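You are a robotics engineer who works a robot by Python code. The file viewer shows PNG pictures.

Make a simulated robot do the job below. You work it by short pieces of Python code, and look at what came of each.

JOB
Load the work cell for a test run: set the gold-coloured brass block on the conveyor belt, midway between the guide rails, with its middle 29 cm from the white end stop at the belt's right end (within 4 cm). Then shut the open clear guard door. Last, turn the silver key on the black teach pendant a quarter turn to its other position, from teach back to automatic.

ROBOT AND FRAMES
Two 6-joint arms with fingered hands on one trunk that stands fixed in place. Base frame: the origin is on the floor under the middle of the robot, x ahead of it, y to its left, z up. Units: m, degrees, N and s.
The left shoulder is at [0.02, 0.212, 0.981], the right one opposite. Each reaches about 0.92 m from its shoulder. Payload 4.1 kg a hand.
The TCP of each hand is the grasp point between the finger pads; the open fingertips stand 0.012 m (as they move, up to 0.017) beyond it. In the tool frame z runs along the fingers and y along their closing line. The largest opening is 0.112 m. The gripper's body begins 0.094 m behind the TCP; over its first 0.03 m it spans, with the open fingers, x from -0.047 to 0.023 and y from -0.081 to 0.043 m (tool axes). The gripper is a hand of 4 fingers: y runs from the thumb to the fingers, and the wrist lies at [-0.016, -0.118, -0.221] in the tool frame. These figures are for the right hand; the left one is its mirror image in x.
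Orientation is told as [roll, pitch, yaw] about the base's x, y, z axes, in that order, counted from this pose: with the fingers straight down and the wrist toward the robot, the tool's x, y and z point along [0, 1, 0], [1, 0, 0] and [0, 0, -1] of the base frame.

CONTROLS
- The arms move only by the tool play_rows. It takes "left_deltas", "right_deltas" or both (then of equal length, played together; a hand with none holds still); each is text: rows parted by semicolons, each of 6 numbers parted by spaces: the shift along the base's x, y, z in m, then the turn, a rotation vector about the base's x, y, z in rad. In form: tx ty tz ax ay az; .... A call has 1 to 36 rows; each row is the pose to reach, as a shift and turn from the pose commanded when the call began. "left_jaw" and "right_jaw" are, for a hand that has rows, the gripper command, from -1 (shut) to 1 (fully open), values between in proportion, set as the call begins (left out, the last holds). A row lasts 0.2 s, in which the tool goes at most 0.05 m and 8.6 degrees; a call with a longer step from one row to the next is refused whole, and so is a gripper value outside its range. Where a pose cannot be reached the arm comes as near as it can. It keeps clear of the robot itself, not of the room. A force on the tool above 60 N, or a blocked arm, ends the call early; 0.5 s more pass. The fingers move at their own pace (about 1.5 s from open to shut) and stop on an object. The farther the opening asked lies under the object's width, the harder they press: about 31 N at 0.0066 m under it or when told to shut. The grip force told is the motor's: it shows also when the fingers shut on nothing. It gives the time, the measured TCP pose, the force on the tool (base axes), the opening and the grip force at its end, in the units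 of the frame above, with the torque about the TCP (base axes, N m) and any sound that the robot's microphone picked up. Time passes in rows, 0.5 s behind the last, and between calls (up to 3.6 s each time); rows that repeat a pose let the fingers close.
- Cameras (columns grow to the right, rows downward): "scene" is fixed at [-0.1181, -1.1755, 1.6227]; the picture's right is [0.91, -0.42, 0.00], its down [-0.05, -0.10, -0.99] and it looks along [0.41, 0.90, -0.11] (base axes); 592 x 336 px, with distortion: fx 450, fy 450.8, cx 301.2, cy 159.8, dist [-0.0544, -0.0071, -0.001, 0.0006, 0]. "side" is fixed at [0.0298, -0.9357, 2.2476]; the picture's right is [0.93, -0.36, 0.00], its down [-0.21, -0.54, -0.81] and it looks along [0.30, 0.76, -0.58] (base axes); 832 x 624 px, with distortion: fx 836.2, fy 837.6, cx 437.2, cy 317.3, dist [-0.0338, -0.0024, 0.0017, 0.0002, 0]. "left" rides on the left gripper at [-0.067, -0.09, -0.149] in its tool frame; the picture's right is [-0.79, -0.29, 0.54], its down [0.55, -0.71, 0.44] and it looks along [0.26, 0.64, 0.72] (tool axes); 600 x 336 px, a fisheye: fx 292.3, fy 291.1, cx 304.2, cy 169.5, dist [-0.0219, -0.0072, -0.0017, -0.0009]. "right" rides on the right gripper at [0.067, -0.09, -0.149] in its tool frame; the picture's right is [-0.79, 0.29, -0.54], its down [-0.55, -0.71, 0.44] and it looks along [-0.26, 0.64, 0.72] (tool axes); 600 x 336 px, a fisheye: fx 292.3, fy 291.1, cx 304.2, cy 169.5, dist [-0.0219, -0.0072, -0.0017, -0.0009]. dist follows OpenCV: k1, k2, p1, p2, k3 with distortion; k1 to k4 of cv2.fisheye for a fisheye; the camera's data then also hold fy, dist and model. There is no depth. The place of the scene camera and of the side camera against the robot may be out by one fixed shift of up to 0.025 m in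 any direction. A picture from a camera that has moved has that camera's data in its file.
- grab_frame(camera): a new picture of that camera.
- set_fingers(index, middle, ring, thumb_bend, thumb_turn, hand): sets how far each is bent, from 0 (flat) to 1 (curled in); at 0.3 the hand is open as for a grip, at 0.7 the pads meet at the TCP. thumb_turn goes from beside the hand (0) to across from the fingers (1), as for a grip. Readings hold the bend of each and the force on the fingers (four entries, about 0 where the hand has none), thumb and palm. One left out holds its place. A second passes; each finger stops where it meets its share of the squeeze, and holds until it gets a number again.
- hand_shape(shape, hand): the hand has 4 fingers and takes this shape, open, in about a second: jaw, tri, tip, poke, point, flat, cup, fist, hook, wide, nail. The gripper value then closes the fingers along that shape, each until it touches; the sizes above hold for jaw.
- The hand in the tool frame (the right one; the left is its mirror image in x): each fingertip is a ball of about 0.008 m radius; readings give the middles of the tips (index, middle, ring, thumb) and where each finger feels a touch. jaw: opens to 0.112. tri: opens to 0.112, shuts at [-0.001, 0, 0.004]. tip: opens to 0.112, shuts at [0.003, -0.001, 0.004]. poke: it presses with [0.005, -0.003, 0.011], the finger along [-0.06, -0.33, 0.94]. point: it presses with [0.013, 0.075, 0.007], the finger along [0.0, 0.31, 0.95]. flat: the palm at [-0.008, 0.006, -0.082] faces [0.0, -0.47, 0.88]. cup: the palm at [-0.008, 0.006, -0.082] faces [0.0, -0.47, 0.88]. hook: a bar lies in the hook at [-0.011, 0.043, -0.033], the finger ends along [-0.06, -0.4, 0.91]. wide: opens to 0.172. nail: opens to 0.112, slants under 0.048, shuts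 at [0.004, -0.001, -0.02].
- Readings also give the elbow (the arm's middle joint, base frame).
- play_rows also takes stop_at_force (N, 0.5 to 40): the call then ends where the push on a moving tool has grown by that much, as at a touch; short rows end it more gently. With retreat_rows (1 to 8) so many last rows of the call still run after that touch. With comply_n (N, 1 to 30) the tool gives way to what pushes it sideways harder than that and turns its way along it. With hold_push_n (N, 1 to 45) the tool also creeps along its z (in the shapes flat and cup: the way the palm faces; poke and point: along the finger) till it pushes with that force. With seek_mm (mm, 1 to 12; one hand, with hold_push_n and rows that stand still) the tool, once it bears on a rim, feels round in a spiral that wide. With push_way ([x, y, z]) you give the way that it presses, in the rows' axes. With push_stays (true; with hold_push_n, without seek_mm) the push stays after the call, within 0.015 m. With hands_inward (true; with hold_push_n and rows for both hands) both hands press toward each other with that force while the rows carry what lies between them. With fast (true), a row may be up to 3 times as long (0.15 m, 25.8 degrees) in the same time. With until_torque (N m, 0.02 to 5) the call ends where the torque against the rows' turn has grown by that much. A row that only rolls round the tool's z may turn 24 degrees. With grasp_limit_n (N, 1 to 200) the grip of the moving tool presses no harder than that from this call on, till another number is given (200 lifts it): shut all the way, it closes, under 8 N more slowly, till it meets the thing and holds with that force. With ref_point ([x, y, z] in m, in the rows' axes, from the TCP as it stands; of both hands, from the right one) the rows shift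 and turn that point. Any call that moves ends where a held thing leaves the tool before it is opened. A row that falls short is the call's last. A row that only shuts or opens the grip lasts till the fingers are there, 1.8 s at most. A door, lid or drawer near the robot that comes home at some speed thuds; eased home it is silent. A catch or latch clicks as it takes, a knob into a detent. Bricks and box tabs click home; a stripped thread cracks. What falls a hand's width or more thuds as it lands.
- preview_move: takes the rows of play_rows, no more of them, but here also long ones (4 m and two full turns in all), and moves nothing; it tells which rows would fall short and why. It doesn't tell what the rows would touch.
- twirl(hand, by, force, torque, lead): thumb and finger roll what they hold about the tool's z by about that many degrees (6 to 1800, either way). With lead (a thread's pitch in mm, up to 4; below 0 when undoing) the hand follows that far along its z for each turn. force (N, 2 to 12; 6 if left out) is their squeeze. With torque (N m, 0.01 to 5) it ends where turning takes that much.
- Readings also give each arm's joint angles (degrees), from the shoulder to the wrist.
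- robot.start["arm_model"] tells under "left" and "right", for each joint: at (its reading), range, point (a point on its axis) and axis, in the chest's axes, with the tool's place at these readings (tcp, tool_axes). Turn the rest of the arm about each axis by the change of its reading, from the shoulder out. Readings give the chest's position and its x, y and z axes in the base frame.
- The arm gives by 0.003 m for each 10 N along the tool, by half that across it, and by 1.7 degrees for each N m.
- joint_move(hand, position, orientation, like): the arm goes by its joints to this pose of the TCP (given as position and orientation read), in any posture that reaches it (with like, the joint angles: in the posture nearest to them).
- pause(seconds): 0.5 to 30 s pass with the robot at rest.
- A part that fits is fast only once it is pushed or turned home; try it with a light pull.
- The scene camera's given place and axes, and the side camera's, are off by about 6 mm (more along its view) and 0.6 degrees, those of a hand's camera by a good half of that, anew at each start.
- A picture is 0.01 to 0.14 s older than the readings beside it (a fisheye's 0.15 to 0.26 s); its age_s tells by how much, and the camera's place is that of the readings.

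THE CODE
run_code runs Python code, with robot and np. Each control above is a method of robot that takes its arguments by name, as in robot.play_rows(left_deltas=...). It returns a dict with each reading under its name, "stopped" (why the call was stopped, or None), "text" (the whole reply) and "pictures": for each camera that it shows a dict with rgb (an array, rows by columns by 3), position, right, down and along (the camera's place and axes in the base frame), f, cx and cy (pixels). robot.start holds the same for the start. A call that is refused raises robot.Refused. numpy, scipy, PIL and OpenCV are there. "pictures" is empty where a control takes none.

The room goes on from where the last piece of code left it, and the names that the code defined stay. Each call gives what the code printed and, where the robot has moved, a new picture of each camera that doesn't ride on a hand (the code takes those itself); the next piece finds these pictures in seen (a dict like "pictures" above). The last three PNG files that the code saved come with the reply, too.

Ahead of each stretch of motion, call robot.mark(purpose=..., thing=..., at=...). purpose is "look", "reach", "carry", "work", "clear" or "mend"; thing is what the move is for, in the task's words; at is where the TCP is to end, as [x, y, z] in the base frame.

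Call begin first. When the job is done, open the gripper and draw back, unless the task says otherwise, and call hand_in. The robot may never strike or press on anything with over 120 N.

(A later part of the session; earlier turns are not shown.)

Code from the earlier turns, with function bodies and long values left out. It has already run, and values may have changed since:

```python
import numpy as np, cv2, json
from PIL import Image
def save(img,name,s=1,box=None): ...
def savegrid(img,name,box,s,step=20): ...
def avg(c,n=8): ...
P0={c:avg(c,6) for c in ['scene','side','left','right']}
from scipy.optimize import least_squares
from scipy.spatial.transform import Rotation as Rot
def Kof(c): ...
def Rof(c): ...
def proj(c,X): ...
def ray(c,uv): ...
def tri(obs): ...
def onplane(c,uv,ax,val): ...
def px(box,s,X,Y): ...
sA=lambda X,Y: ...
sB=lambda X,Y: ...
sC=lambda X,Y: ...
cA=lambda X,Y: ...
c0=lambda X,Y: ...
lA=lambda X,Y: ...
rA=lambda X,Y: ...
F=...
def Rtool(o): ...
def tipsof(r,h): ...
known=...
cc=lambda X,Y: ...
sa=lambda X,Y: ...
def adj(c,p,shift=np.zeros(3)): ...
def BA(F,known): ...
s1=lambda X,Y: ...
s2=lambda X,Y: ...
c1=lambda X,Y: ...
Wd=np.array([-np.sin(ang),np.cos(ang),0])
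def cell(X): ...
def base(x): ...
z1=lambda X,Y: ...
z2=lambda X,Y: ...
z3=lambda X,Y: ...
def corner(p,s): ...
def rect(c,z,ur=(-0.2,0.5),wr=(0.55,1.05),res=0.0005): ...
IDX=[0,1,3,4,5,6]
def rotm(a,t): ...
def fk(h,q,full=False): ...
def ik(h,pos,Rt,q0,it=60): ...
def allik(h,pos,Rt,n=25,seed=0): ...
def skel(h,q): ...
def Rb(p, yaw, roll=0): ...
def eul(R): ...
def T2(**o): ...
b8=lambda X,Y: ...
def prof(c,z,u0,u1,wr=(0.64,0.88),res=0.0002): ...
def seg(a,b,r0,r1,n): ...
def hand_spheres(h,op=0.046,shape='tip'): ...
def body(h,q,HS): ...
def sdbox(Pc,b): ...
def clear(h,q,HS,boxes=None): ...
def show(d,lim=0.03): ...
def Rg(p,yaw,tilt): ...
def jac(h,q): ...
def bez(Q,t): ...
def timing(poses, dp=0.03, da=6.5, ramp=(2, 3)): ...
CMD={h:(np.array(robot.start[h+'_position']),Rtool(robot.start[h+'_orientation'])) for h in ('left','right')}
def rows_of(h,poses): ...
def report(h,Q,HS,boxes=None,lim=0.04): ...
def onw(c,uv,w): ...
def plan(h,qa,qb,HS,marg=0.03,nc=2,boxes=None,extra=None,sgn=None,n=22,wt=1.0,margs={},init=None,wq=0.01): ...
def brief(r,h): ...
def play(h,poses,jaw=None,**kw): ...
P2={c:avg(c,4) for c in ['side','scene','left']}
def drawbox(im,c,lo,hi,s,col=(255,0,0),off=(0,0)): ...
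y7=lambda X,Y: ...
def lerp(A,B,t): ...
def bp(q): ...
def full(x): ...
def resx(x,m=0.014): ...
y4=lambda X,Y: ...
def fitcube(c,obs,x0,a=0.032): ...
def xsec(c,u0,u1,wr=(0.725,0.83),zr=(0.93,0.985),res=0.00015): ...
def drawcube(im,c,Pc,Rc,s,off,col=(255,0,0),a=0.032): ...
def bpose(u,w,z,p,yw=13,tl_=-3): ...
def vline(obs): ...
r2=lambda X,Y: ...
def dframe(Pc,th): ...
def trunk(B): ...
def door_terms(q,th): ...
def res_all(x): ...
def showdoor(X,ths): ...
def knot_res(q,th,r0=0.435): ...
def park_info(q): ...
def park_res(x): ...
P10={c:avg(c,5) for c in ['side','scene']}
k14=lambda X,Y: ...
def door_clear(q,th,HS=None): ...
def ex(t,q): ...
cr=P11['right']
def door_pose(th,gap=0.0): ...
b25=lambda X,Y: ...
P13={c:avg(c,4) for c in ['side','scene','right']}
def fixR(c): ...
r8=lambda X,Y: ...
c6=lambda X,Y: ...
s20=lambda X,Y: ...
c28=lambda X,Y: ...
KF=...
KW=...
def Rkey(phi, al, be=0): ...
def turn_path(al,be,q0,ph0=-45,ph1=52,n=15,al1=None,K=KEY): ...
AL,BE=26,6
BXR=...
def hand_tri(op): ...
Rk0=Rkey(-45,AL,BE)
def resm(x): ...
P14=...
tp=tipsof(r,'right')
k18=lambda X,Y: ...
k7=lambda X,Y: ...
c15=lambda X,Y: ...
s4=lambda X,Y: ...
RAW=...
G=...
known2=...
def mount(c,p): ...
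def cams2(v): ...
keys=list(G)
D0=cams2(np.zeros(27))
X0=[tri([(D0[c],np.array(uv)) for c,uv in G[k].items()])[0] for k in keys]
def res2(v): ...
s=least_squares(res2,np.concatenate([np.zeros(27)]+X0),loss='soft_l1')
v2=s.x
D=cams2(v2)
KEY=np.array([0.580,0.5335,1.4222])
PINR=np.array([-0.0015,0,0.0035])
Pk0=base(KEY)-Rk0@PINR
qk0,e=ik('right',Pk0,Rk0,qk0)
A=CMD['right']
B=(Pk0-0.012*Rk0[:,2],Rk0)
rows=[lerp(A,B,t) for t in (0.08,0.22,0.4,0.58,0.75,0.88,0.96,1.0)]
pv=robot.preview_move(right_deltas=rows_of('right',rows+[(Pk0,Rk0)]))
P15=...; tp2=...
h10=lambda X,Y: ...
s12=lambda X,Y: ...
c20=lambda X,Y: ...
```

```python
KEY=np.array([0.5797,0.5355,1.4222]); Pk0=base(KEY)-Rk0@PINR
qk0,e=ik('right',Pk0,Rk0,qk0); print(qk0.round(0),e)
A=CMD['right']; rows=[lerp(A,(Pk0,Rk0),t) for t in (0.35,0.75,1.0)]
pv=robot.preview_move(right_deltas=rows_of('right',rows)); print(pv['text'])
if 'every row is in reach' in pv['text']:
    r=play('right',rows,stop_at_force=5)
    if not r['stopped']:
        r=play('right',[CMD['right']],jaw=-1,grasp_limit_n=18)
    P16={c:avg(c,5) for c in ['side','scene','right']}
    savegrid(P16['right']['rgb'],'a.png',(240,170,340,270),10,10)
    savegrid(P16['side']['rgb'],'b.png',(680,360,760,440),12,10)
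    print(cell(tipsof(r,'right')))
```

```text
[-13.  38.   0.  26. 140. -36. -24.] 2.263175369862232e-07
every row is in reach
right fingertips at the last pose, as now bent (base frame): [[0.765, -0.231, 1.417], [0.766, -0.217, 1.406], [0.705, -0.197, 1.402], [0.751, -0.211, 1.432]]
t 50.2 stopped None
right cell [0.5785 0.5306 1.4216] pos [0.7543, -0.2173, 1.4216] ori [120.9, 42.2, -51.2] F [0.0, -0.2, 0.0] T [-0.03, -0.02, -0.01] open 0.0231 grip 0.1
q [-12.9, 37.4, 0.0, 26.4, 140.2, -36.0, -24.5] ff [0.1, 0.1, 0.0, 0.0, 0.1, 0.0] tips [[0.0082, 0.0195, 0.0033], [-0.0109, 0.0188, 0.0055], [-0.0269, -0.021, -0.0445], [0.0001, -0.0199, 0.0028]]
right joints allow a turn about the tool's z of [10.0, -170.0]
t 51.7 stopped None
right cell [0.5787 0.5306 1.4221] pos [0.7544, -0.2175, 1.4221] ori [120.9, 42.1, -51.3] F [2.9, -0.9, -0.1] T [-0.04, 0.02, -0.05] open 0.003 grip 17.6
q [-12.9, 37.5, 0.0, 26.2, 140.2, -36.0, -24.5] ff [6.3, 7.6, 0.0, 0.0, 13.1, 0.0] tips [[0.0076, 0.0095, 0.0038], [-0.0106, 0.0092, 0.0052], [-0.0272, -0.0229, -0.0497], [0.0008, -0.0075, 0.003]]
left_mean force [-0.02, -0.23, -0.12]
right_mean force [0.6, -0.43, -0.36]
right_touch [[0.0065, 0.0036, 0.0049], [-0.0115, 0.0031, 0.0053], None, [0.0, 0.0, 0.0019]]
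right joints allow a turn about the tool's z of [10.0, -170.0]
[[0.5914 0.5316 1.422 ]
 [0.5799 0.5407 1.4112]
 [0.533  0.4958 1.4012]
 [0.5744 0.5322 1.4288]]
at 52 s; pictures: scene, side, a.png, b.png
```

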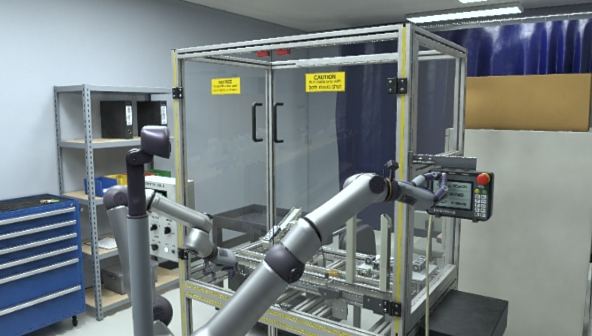

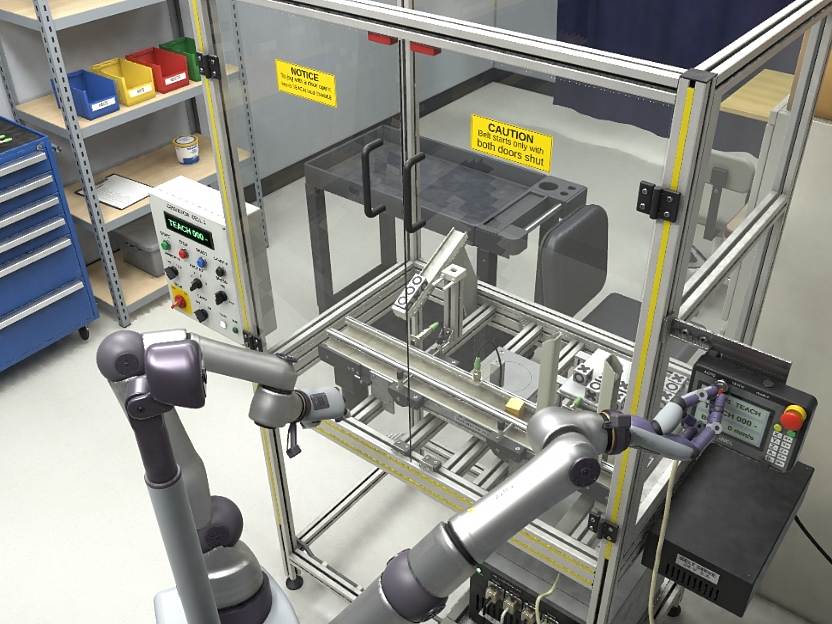

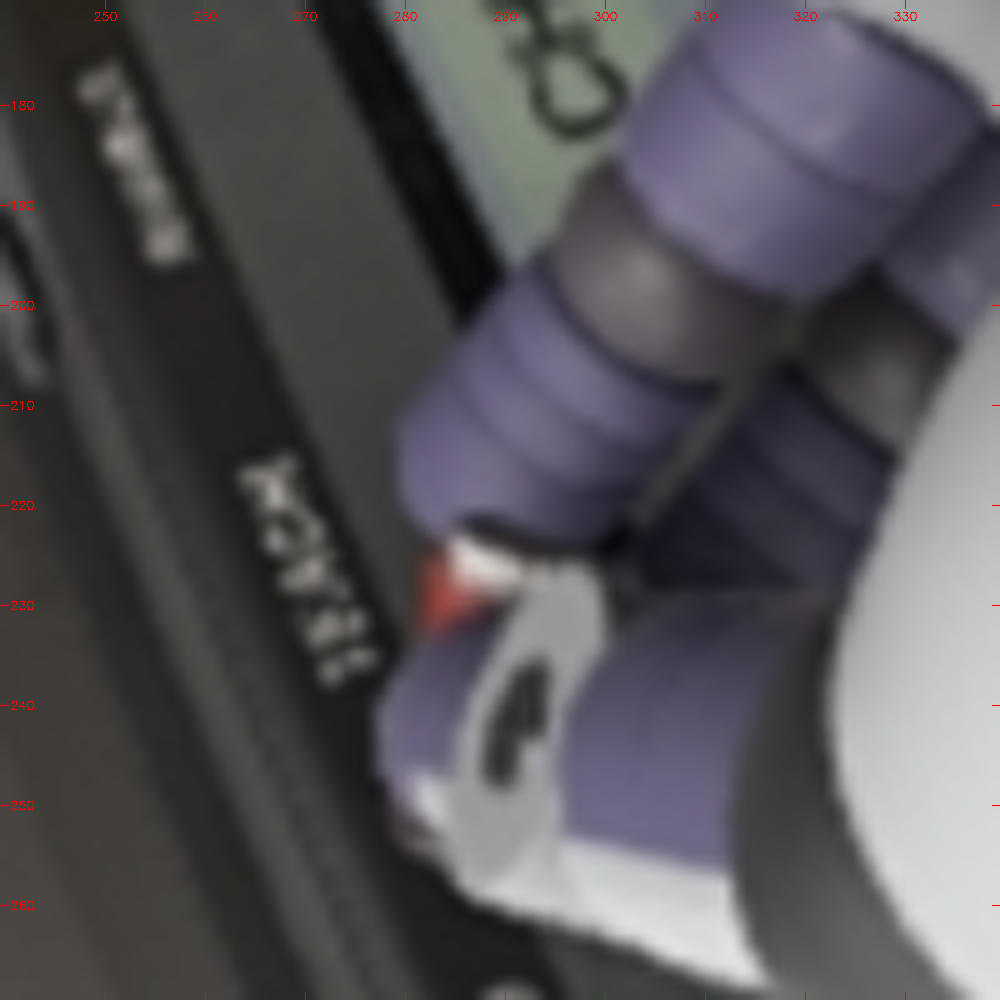

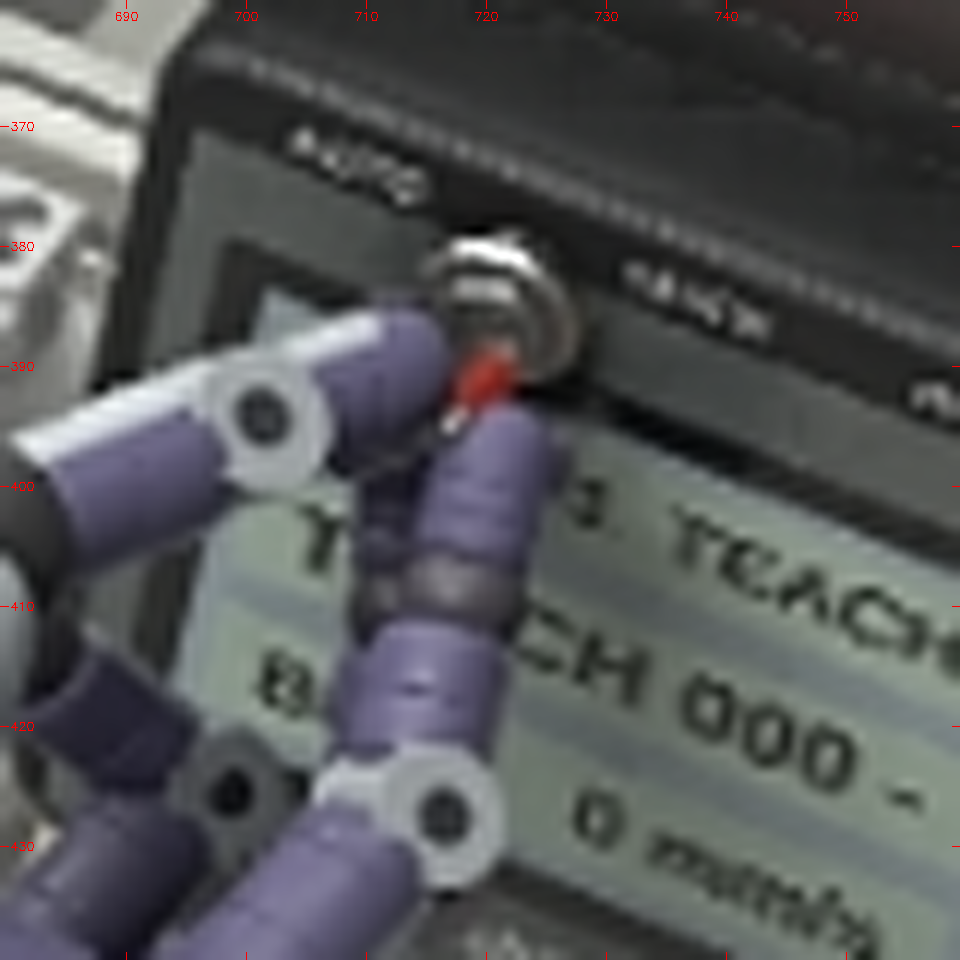

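```python
P0k,R0k=CMD['right']; AX=P0k+R0k@np.array([-0.0015,0.0011,0.0035]); print(cell(AX))
def keypose(a):
    Rr=rotm(-Wd,np.radians(a)); return (AX+Rr@(P0k-AX),Rr@R0k)
assert np.allclose(keypose(90)[1],Rkey(45,AL,BE),atol=1e-6)
st=np.array([1.5,3,4.5]+[5.5]*14+[4,2.5,1.5]); angs=np.cumsum(st)*92/st.sum()
rows=[keypose(a) for a in angs]; q=np.array(r['right_joint angles'])
for a,(p,R) in zip(angs,rows):
    q,e=ik('right',p,R,q); c=clear('right',q,hand_tri(0.004),BXR); c.pop('key'); print(round(a),q[IDX].round(0),'%.4f'%e,'det %.2f'%(1000*np.linalg.det(jac('right',q))),show(c,0.03))
pv=robot.preview_move(right_deltas=rows_of('right',rows)); print(pv['text'])
if 'every row is in reach' in pv['text']:
    robot.mark(purpose='work',thing='silver key',at=rows[-1][0].round(3).tolist())
    r=play('right',rows,until_torque=0.4)
    Rn=Rtool(r['right_orientation']); print('turned',np.degrees(Rot.from_matrix(Rn@R0k.T).as_rotvec()@(-Wd)),'torque',np.array(r['right_wrist_torque'])@(-Wd))
    P17={c:avg(c,5) for c in ['side','scene','right']}
    save(P17['right']['rgb'],'a.png',4,(170,120,420,320))
    savegrid(P17['side']['rgb'],'b.png',(670,345,820,480),7,20)
    savegrid(P17['side']['rgb'],'c.png',(145,175,265,340),6,20)
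```

```text
[0.5805 0.5356 1.4215]
1 [-13.  37.  28. 138. -34. -24.] 0.0000 det -0.34 {'pendant': 12}
4 [-13.  36.  31. 135. -31. -22.] 0.0000 det -0.36 {'pendant': 12}
9 [-13.  35.  34. 130. -27. -20.] 0.0000 det -0.36 {'pendant': 12}
14 [-12.  34.  38. 122. -22. -17.] 0.0000 det -0.35 {'pendant': 12}
20 [-12.  33.  40. 113. -19. -11.] 0.0000 det -0.31 {'pendant': 12}
25 [-13.  33.  41. 100. -16.  -4.] 0.0000 det -0.27 {'pendant': 12}
30 [-13.  33.  43.  84. -14.   9.] 0.0000 det -0.23 {'pendant': 12}
36 [-15.  33.  46.  62. -15.  26.] 0.0000 det -0.21 {'pendant': 12}
41 [-15.  34.  50.  40. -17.  44.] 0.0000 det -0.25 {'pendant': 12}
46 [-15.  34.  53.  22. -21.  57.] 0.0000 det -0.33 {'pendant': 12}
52 [-14.  35.  56.  10. -25.  65.] 0.0000 det -0.42 {'pendant': 12}
57 [-13.  35.  57.  -0. -28.  71.] 0.0000 det -0.50 {'pendant': 12}
63 [-11.  36.  58.  -9. -32.  75.] 0.0000 det -0.56 {'pendant': 12}
68 [-10.  38.  57. -17. -34.  77.] 0.0000 det -0.61 {'pendant': 12}
73 [ -8.  39.  56. -24. -37.  80.] 0.0000 det -0.63 {'pendant': 12}
79 [ -6.  40.  54. -30. -39.  82.] 0.0000 det -0.63 {'pendant': 12, 'estop': 30}
84 [ -4.  42.  50. -37. -41.  84.] 0.0000 det -0.59 {'pendant': 12, 'estop': 29}
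88 [ -3.  44.  47. -42. -43.  86.] 0.0000 det -0.54 {'pendant': 12, 'estop': 28}
91 [ -3.  45.  45. -45. -43.  88.] 0.0000 det -0.50 {'pendant': 12, 'estop': 28}
92 [ -2.  46.  43. -47. -44.  89.] 0.0000 det -0.46 {'pendant': 12, 'estop': 28}
every row is in reach
right fingertips at the last pose, as now bent (base frame): [[0.757, -0.217, 1.433], [0.77, -0.223, 1.422], [0.738, -0.255, 1.376], [0.755, -0.212, 1.416]]
t 56.0 stopped None
right cell [0.5783 0.5309 1.4211] pos [0.7545, -0.217, 1.4211] ori [109.9, -49.4, -50.2] F [0.3, -0.5, 0.0] T [0.0, -0.08, -0.07] open 0.0013 grip 18.7
q [-2.2, 46.1, 0.0, 43.1, -47.2, -43.6, 88.3] ff [8.0, 8.3, 0.0, 0.0, 15.8, 0.1] tips [[0.0068, 0.0083, 0.0044], [-0.011, 0.0074, 0.0035], [-0.0266, -0.0249, -0.0632], [0.0008, -0.0075, 0.003]]
right_touch [[0.0071, 0.0047, 0.0043], [-0.0108, 0.0022, 0.0055], None, [-0.0002, -0.0011, 0.0013]]
right joints allow a turn about the tool's z of [40.0, -10.0]
turned 92.05063251771989 torque 0.0416807705472461
at 56 s; pictures: scene, side, a.png, b.png, c.png
```

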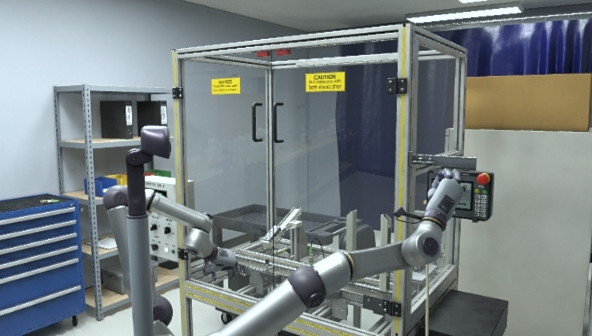

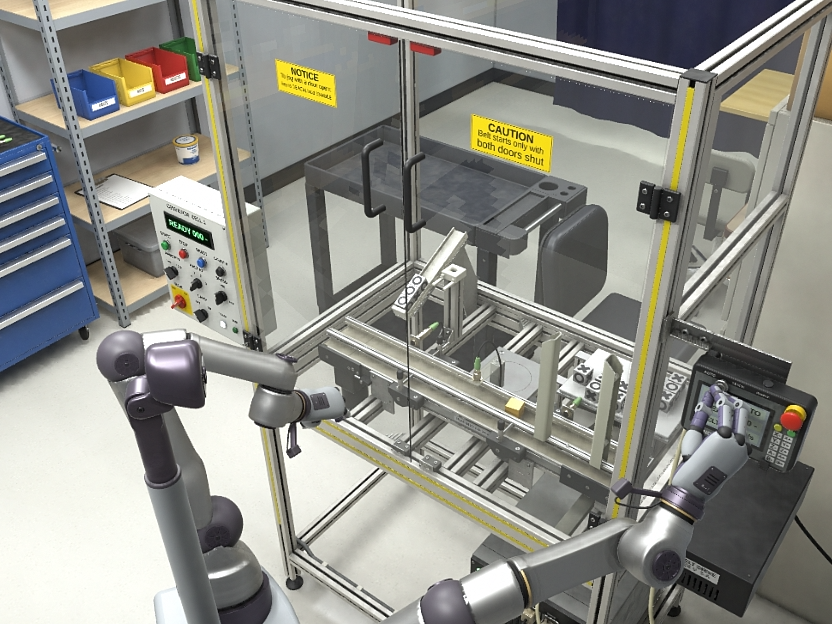

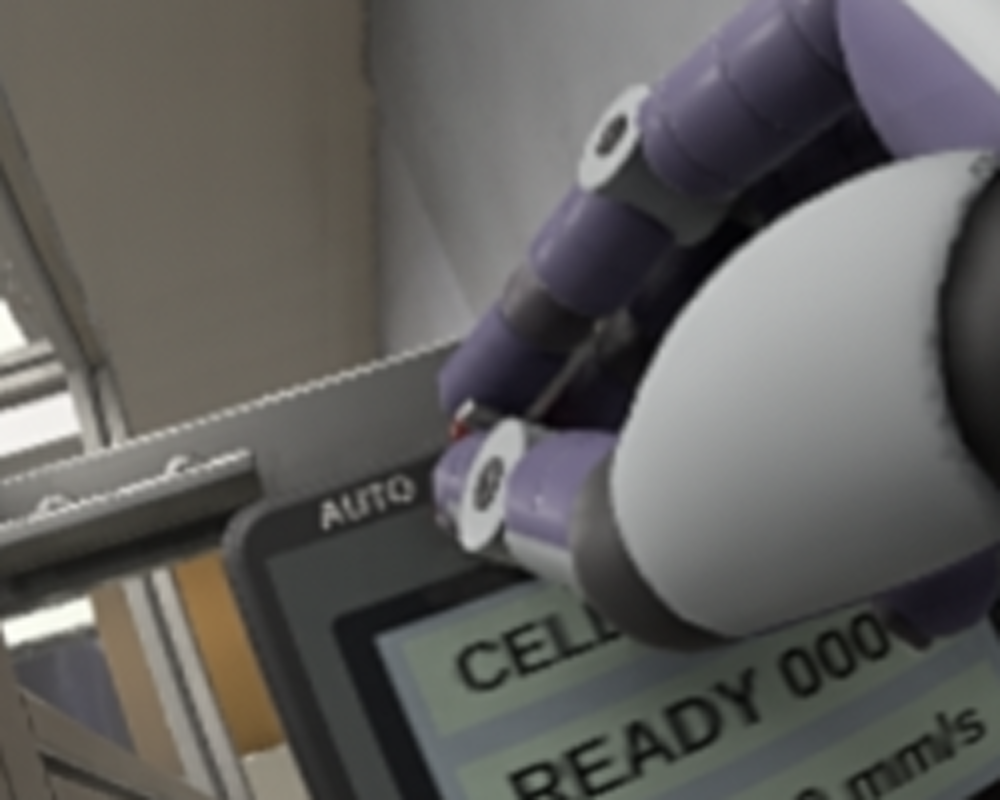

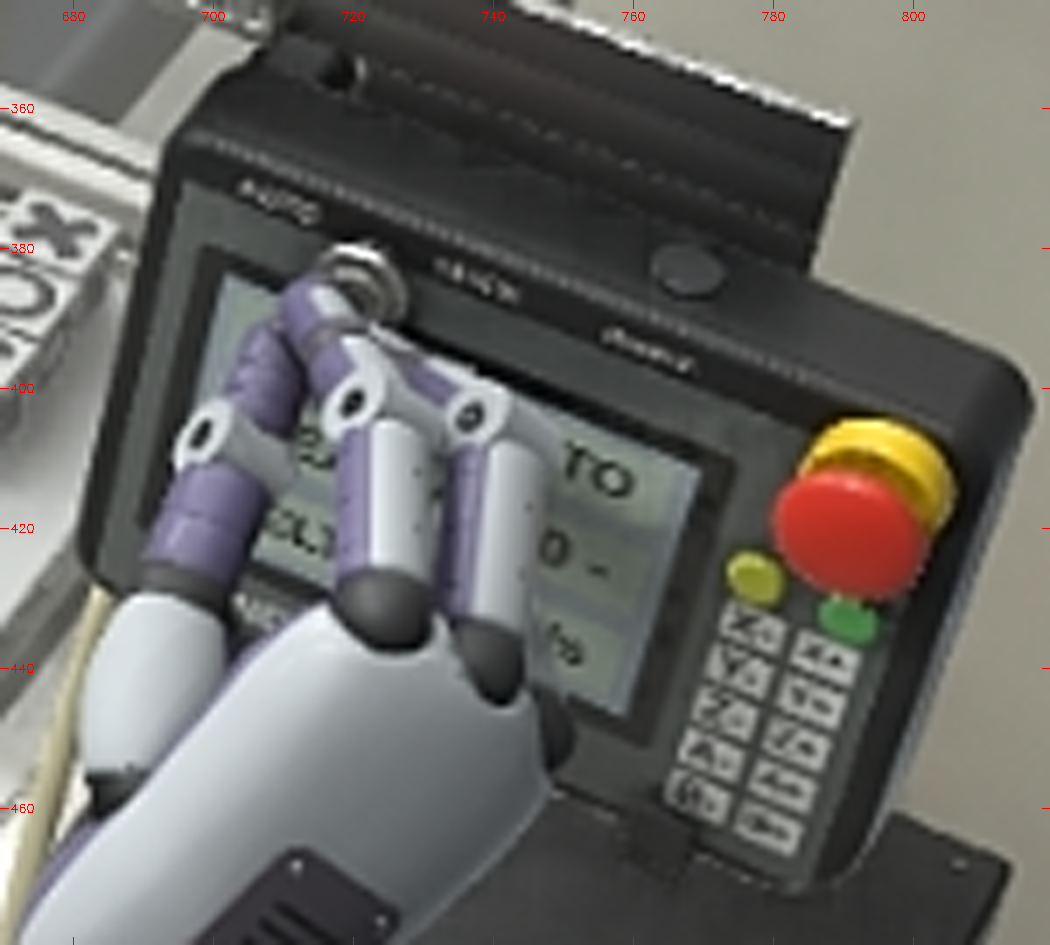

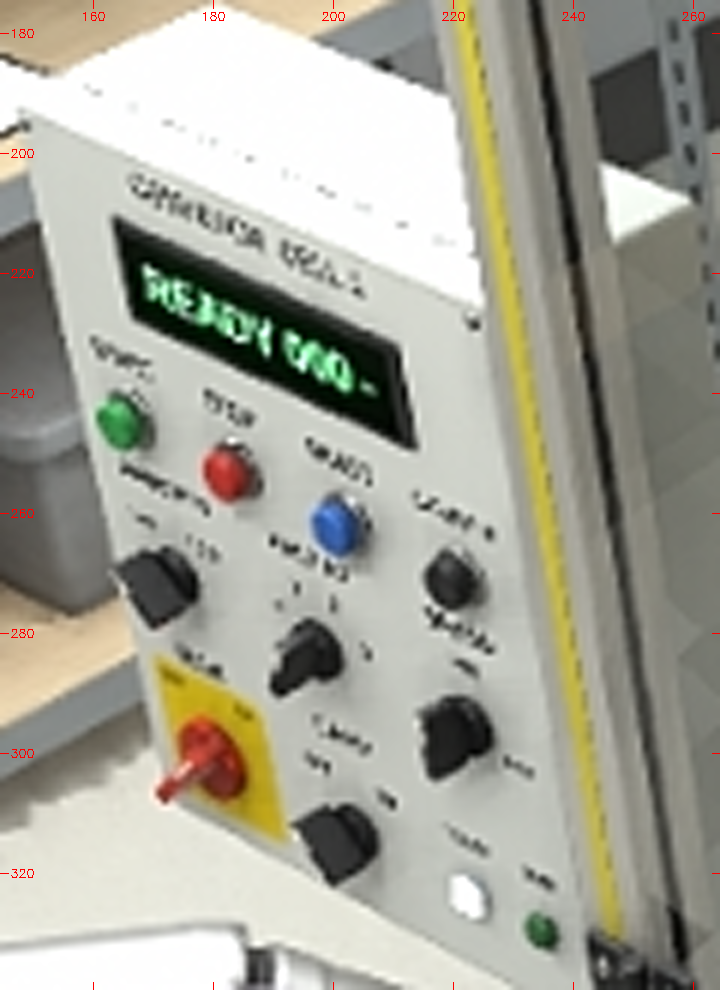

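```python
Pe,Re=CMD['right']; Pend=Pe+base([0.0,-0.16,-0.06])
robot.mark(purpose='clear',thing='silver key',at=Pend.round(3).tolist())
r=play('right',[CMD['right']],jaw=-0.45)
P18={c:avg(c,6) for c in ['side','scene','right']}
cam=mount(P18['right'],v2[21:27]); box=(250,190,330,260); s_=13
im=cv2.resize(cam['rgb'][box[1]:box[3],box[0]:box[2]],None,fx=s_,fy=s_,interpolation=cv2.INTER_CUBIC).copy()
for a,col in ((135,(0,255,0)),(120,(255,255,0))):
    d=np.array([np.cos(np.radians(a)),0,np.sin(np.radians(a))])*0.011; c0_=cell(AX)*[1,0,1]+[0,0.5245,0]
    uv=(proj(cam,base([c0_+d,c0_-d]))-box[:2]+0.5)*s_; cv2.line(im,tuple(uv[0].astype(int)),tuple(uv[1].astype(int)),col,1)
Image.fromarray(im).save('a.png')
savegrid(P18['side']['rgb'],'b.png',(680,360,760,440),12,10)
```

```text
t 57.5 stopped None
right cell [0.5794 0.5313 1.4203] pos [0.7554, -0.2177, 1.4203] ori [109.9, -49.4, -50.2] F [0.6, 0.3, -0.3] T [0.03, -0.02, 0.0] open 0.0306 grip 0.1
q [-2.2, 46.1, 0.0, 43.1, -47.2, -43.6, 88.4] ff [0.1, 0.0, 0.0, 0.0, 0.0, 0.0] tips [[0.0079, 0.0233, 0.0043], [-0.0107, 0.023, 0.0036], [-0.0265, -0.023, -0.0461], [-0.0002, -0.0241, 0.0029]]
left_mean force [0.04, -0.04, -0.17]
right_mean force [-0.22, -0.23, 0.46]
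right joints allow a turn about the tool's z of [40.0, -10.0]
heard click
at 57 s; pictures: scene, side, a.png, b.png
```

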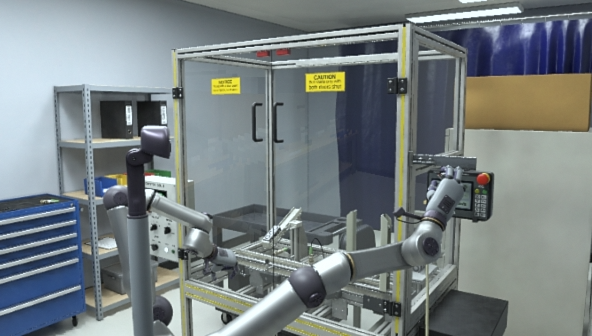

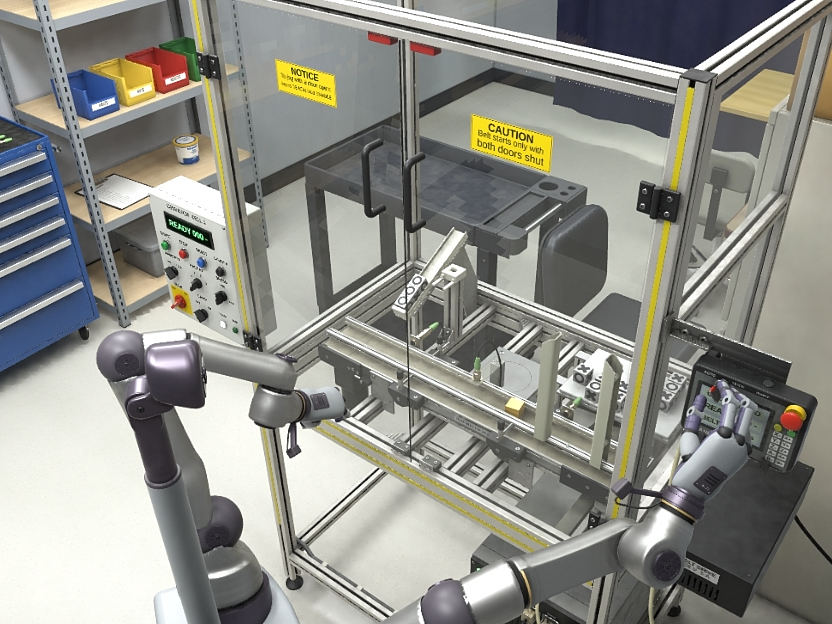

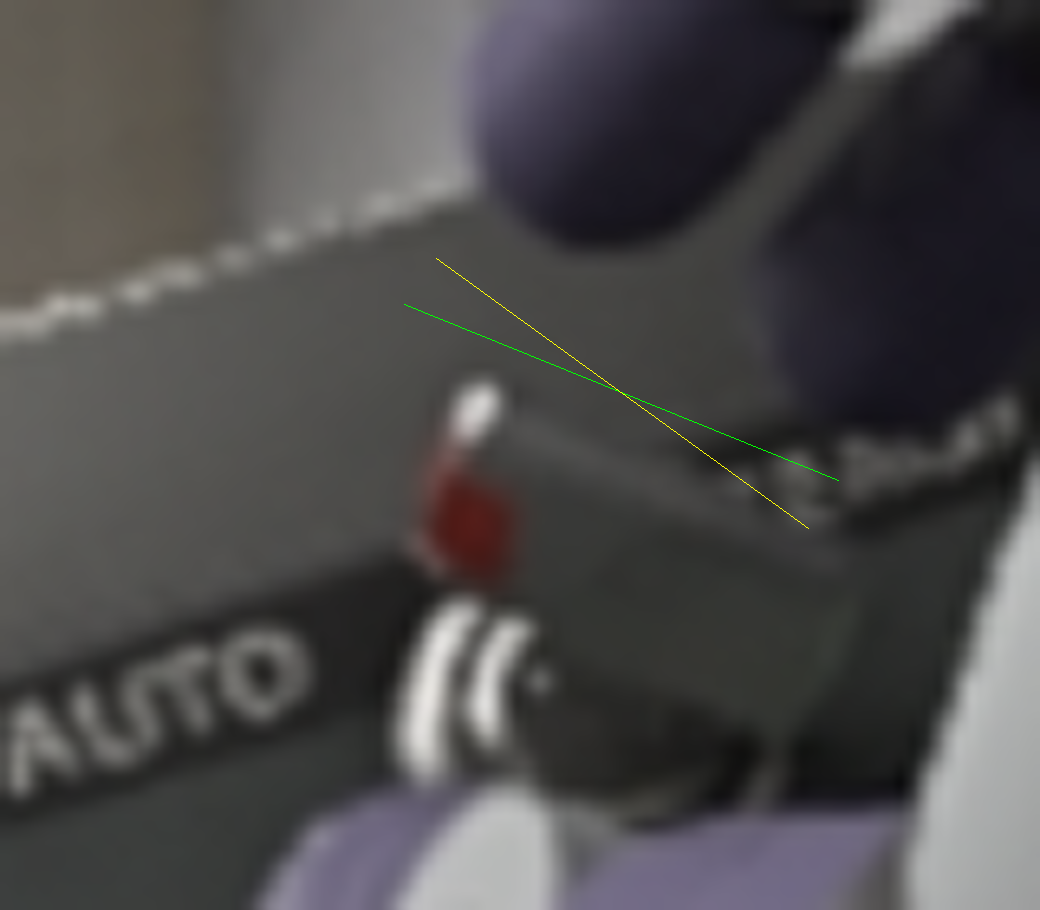

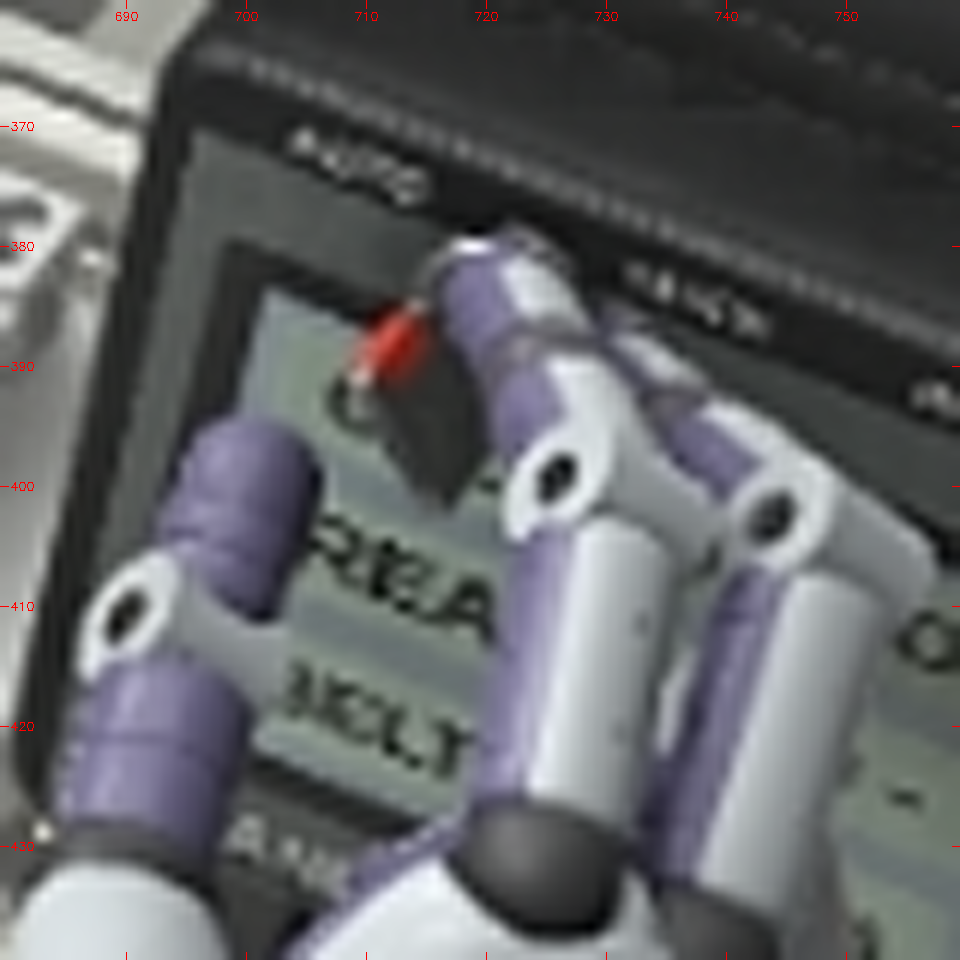

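```python
Pe,Re=CMD['right']; Pend=Pe+base([0.0,-0.15,-0.055])
rows=[]
for t in (0.05,0.15,0.31,0.5,0.69,0.85,0.95,1.0):
    rows.append((Pe+base([0.0,-0.15*t,-0.055*t*t]),Re))
q=np.array(r['right_joint angles'])
for p,R in rows:
    q,e=ik('right',p,R,q); c=clear('right',q,hand_tri(0.05),BXR); print(q[IDX].round(0),'%.4f'%e,'det %.2f'%(1000*np.linalg.det(jac('right',q))),show(c,0.04))
pv=robot.preview_move(right_deltas=rows_of('right',rows)); print(pv['text'])
if 'every row is in reach' in pv['text']:
    robot.mark(purpose='clear',thing='silver key',at=Pend.round(3).tolist())
    r=play('right',rows,jaw=1)
    P19={c:avg(c,6) for c in ['side','scene','right']}
    savegrid(P19['side']['rgb'],'a.png',(670,345,820,480),7,20)
    savegrid(P19['side']['rgb'],'b.png',(330,20,690,520),2.5,20)
    save(P19['right']['rgb'],'c.png',2)
    d=np.abs(P19['side']['rgb'][395:420,500:530].astype(int)-P13['side']['rgb'][395:420,500:530]).max(); print('block patch change',d)
    d=np.abs(P19['side']['rgb'][145:240,398:430].astype(int)-P13['side']['rgb'][145:240,398:430]).max(); print('handle patch change',d)
```

```text
[ -2.  44.  47. -46. -45.  87.] 0.0000 det -0.55 {'pendant': 17, 'estop': 33, 'key': 8, 'arm': 35}
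[ -1.  40.  53. -45. -48.  85.] 0.0000 det -0.68 {'pendant': 32, 'key': 8}
[  0.  36.  62. -43. -51.  82.] 0.0000 det -0.84 {'key': 24}
[  2.  31.  71. -42. -56.  80.] 0.0000 det -0.98 {}
[  4.  27.  80. -42. -60.  79.] 0.0000 det -1.08 {}
[  6.  24.  86. -42. -64.  78.] 0.0000 det -1.13 {}
[  8.  22.  90. -42. -67.  77.] 0.0000 det -1.16 {}
[  9.  21.  92. -43. -68.  77.] 0.0000 det -1.17 {}
every row is in reach
right fingertips at the last pose, as now bent (base frame): [[0.634, -0.302, 1.389], [0.648, -0.308, 1.377], [0.613, -0.331, 1.323], [0.62, -0.282, 1.348]]
t 59.4 stopped None
right cell [0.5811 0.3807 1.3656] pos [0.6277, -0.2976, 1.3656] ori [109.9, -49.3, -50.5] F [-0.2, 0.4, 0.3] T [-0.03, -0.02, 0.0] open 0.1072 grip 0.0
q [8.6, 21.4, 0.0, 92.3, -42.6, -68.6, 76.7] ff [0.0, 0.0, 0.0, 0.1, 0.0, 0.1] tips [[0.0116, 0.0625, 0.0041], [-0.0105, 0.0641, 0.005], [-0.0266, -0.0211, -0.0465], [0.0, -0.0631, 0.0027]]
right joints allow a turn about the tool's z of [60.0, -60.0]
block patch change 65
handle patch change 4
at 59 s; pictures: scene, side, a.png, b.png, c.png
```

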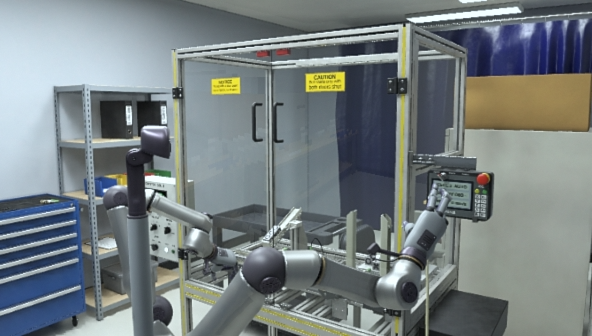

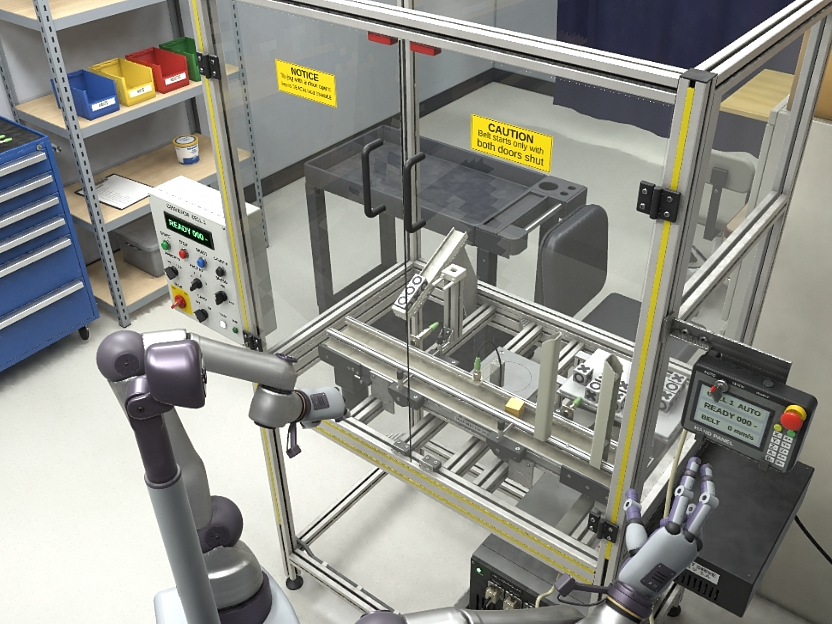

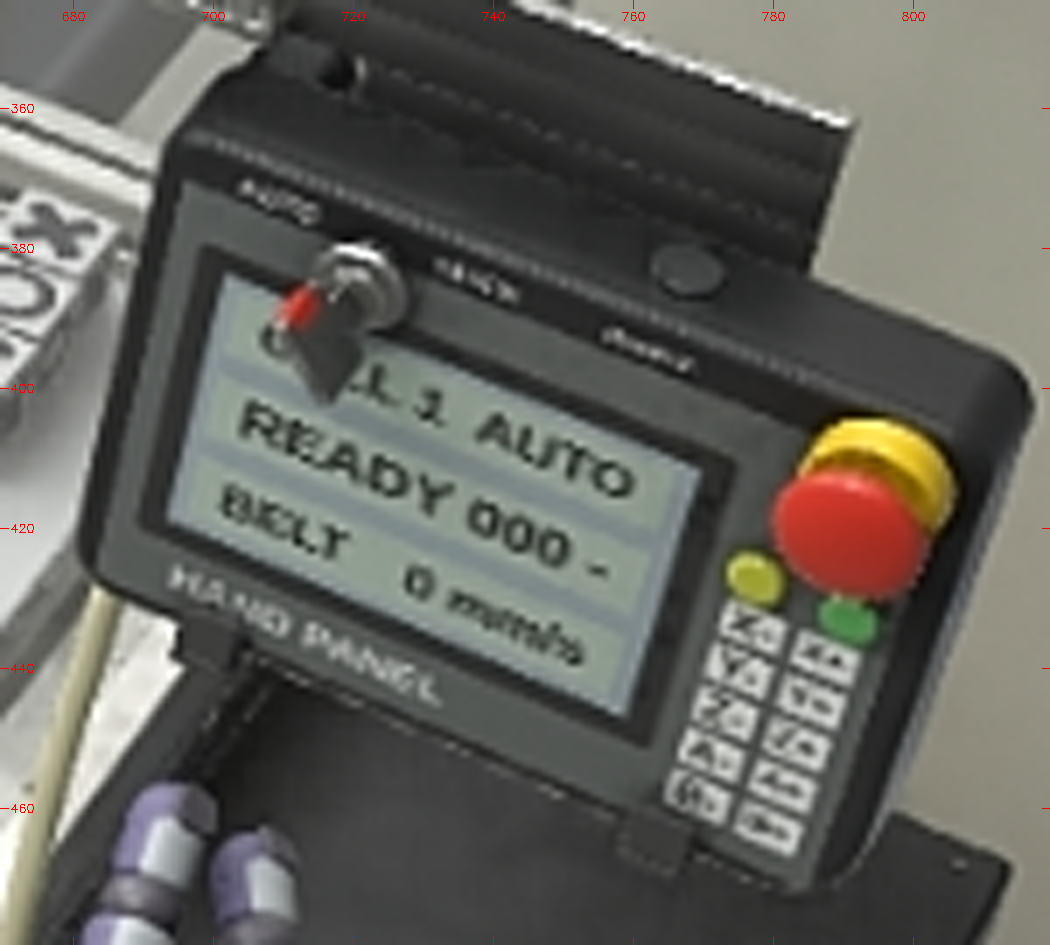

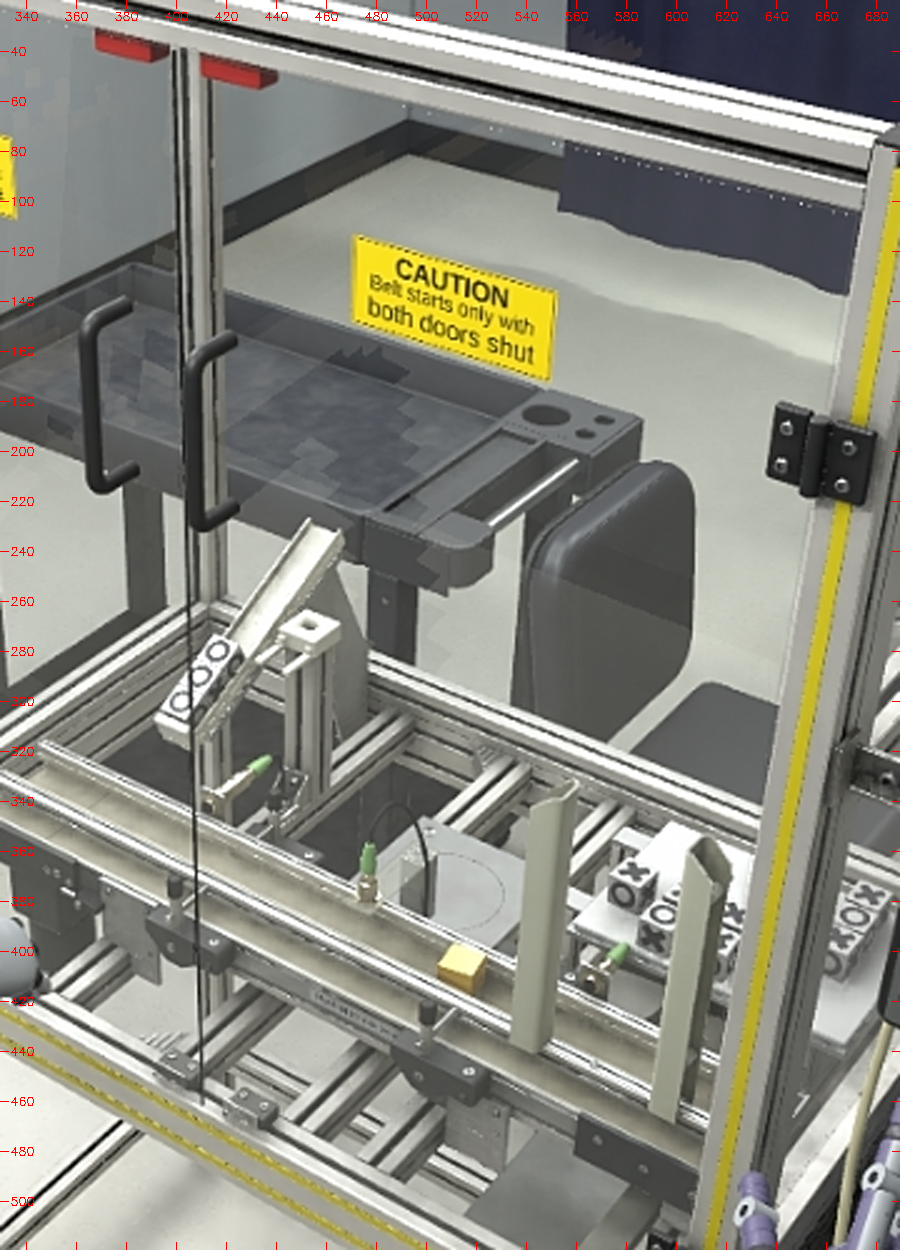

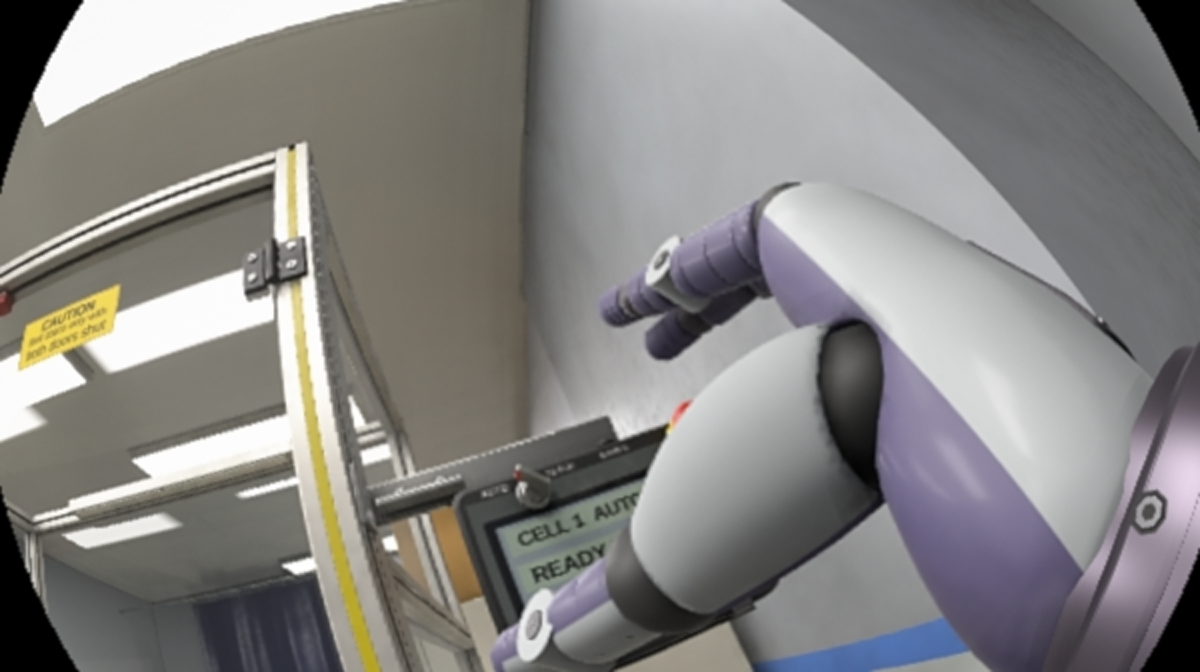

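```python
ims=[P['side']['rgb'][390:425,498:532] for P in (P10,P13,P19)]
save(np.hstack(ims),'a.png',13)
for im in ims:
    f=im.astype(float); m=(f[...,0]-f[...,2]>45); ys,xs=np.nonzero(m); print(m.sum(),xs.mean().round(2),ys.mean().round(2))
```

```text
189 15.69 19.49
246 15.91 16.75
246 15.9 16.76
at 59 s; pictures: a.png
```

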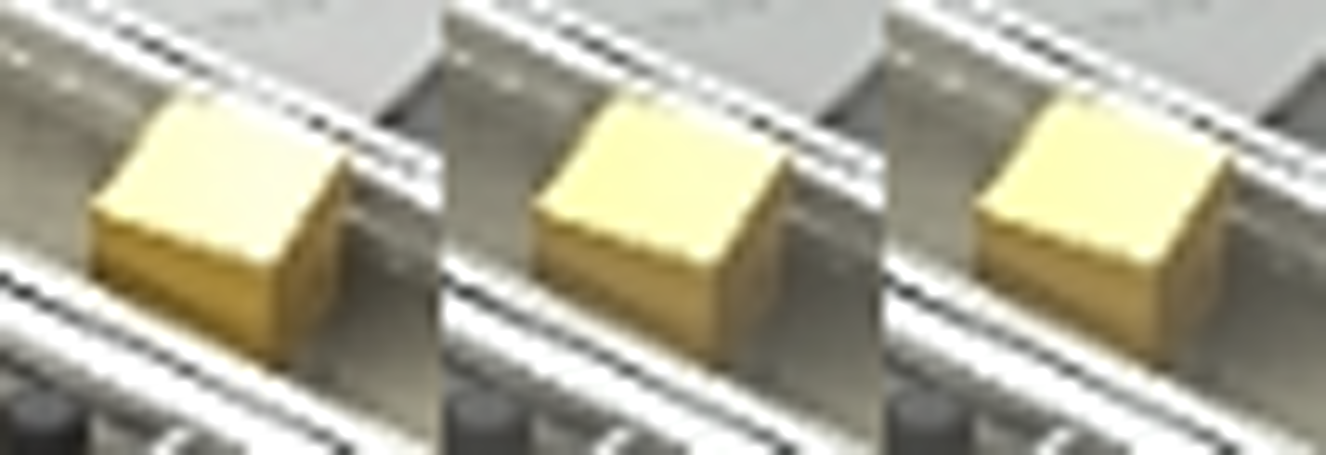

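Request:
hand_in()

```text
Handed in.
```

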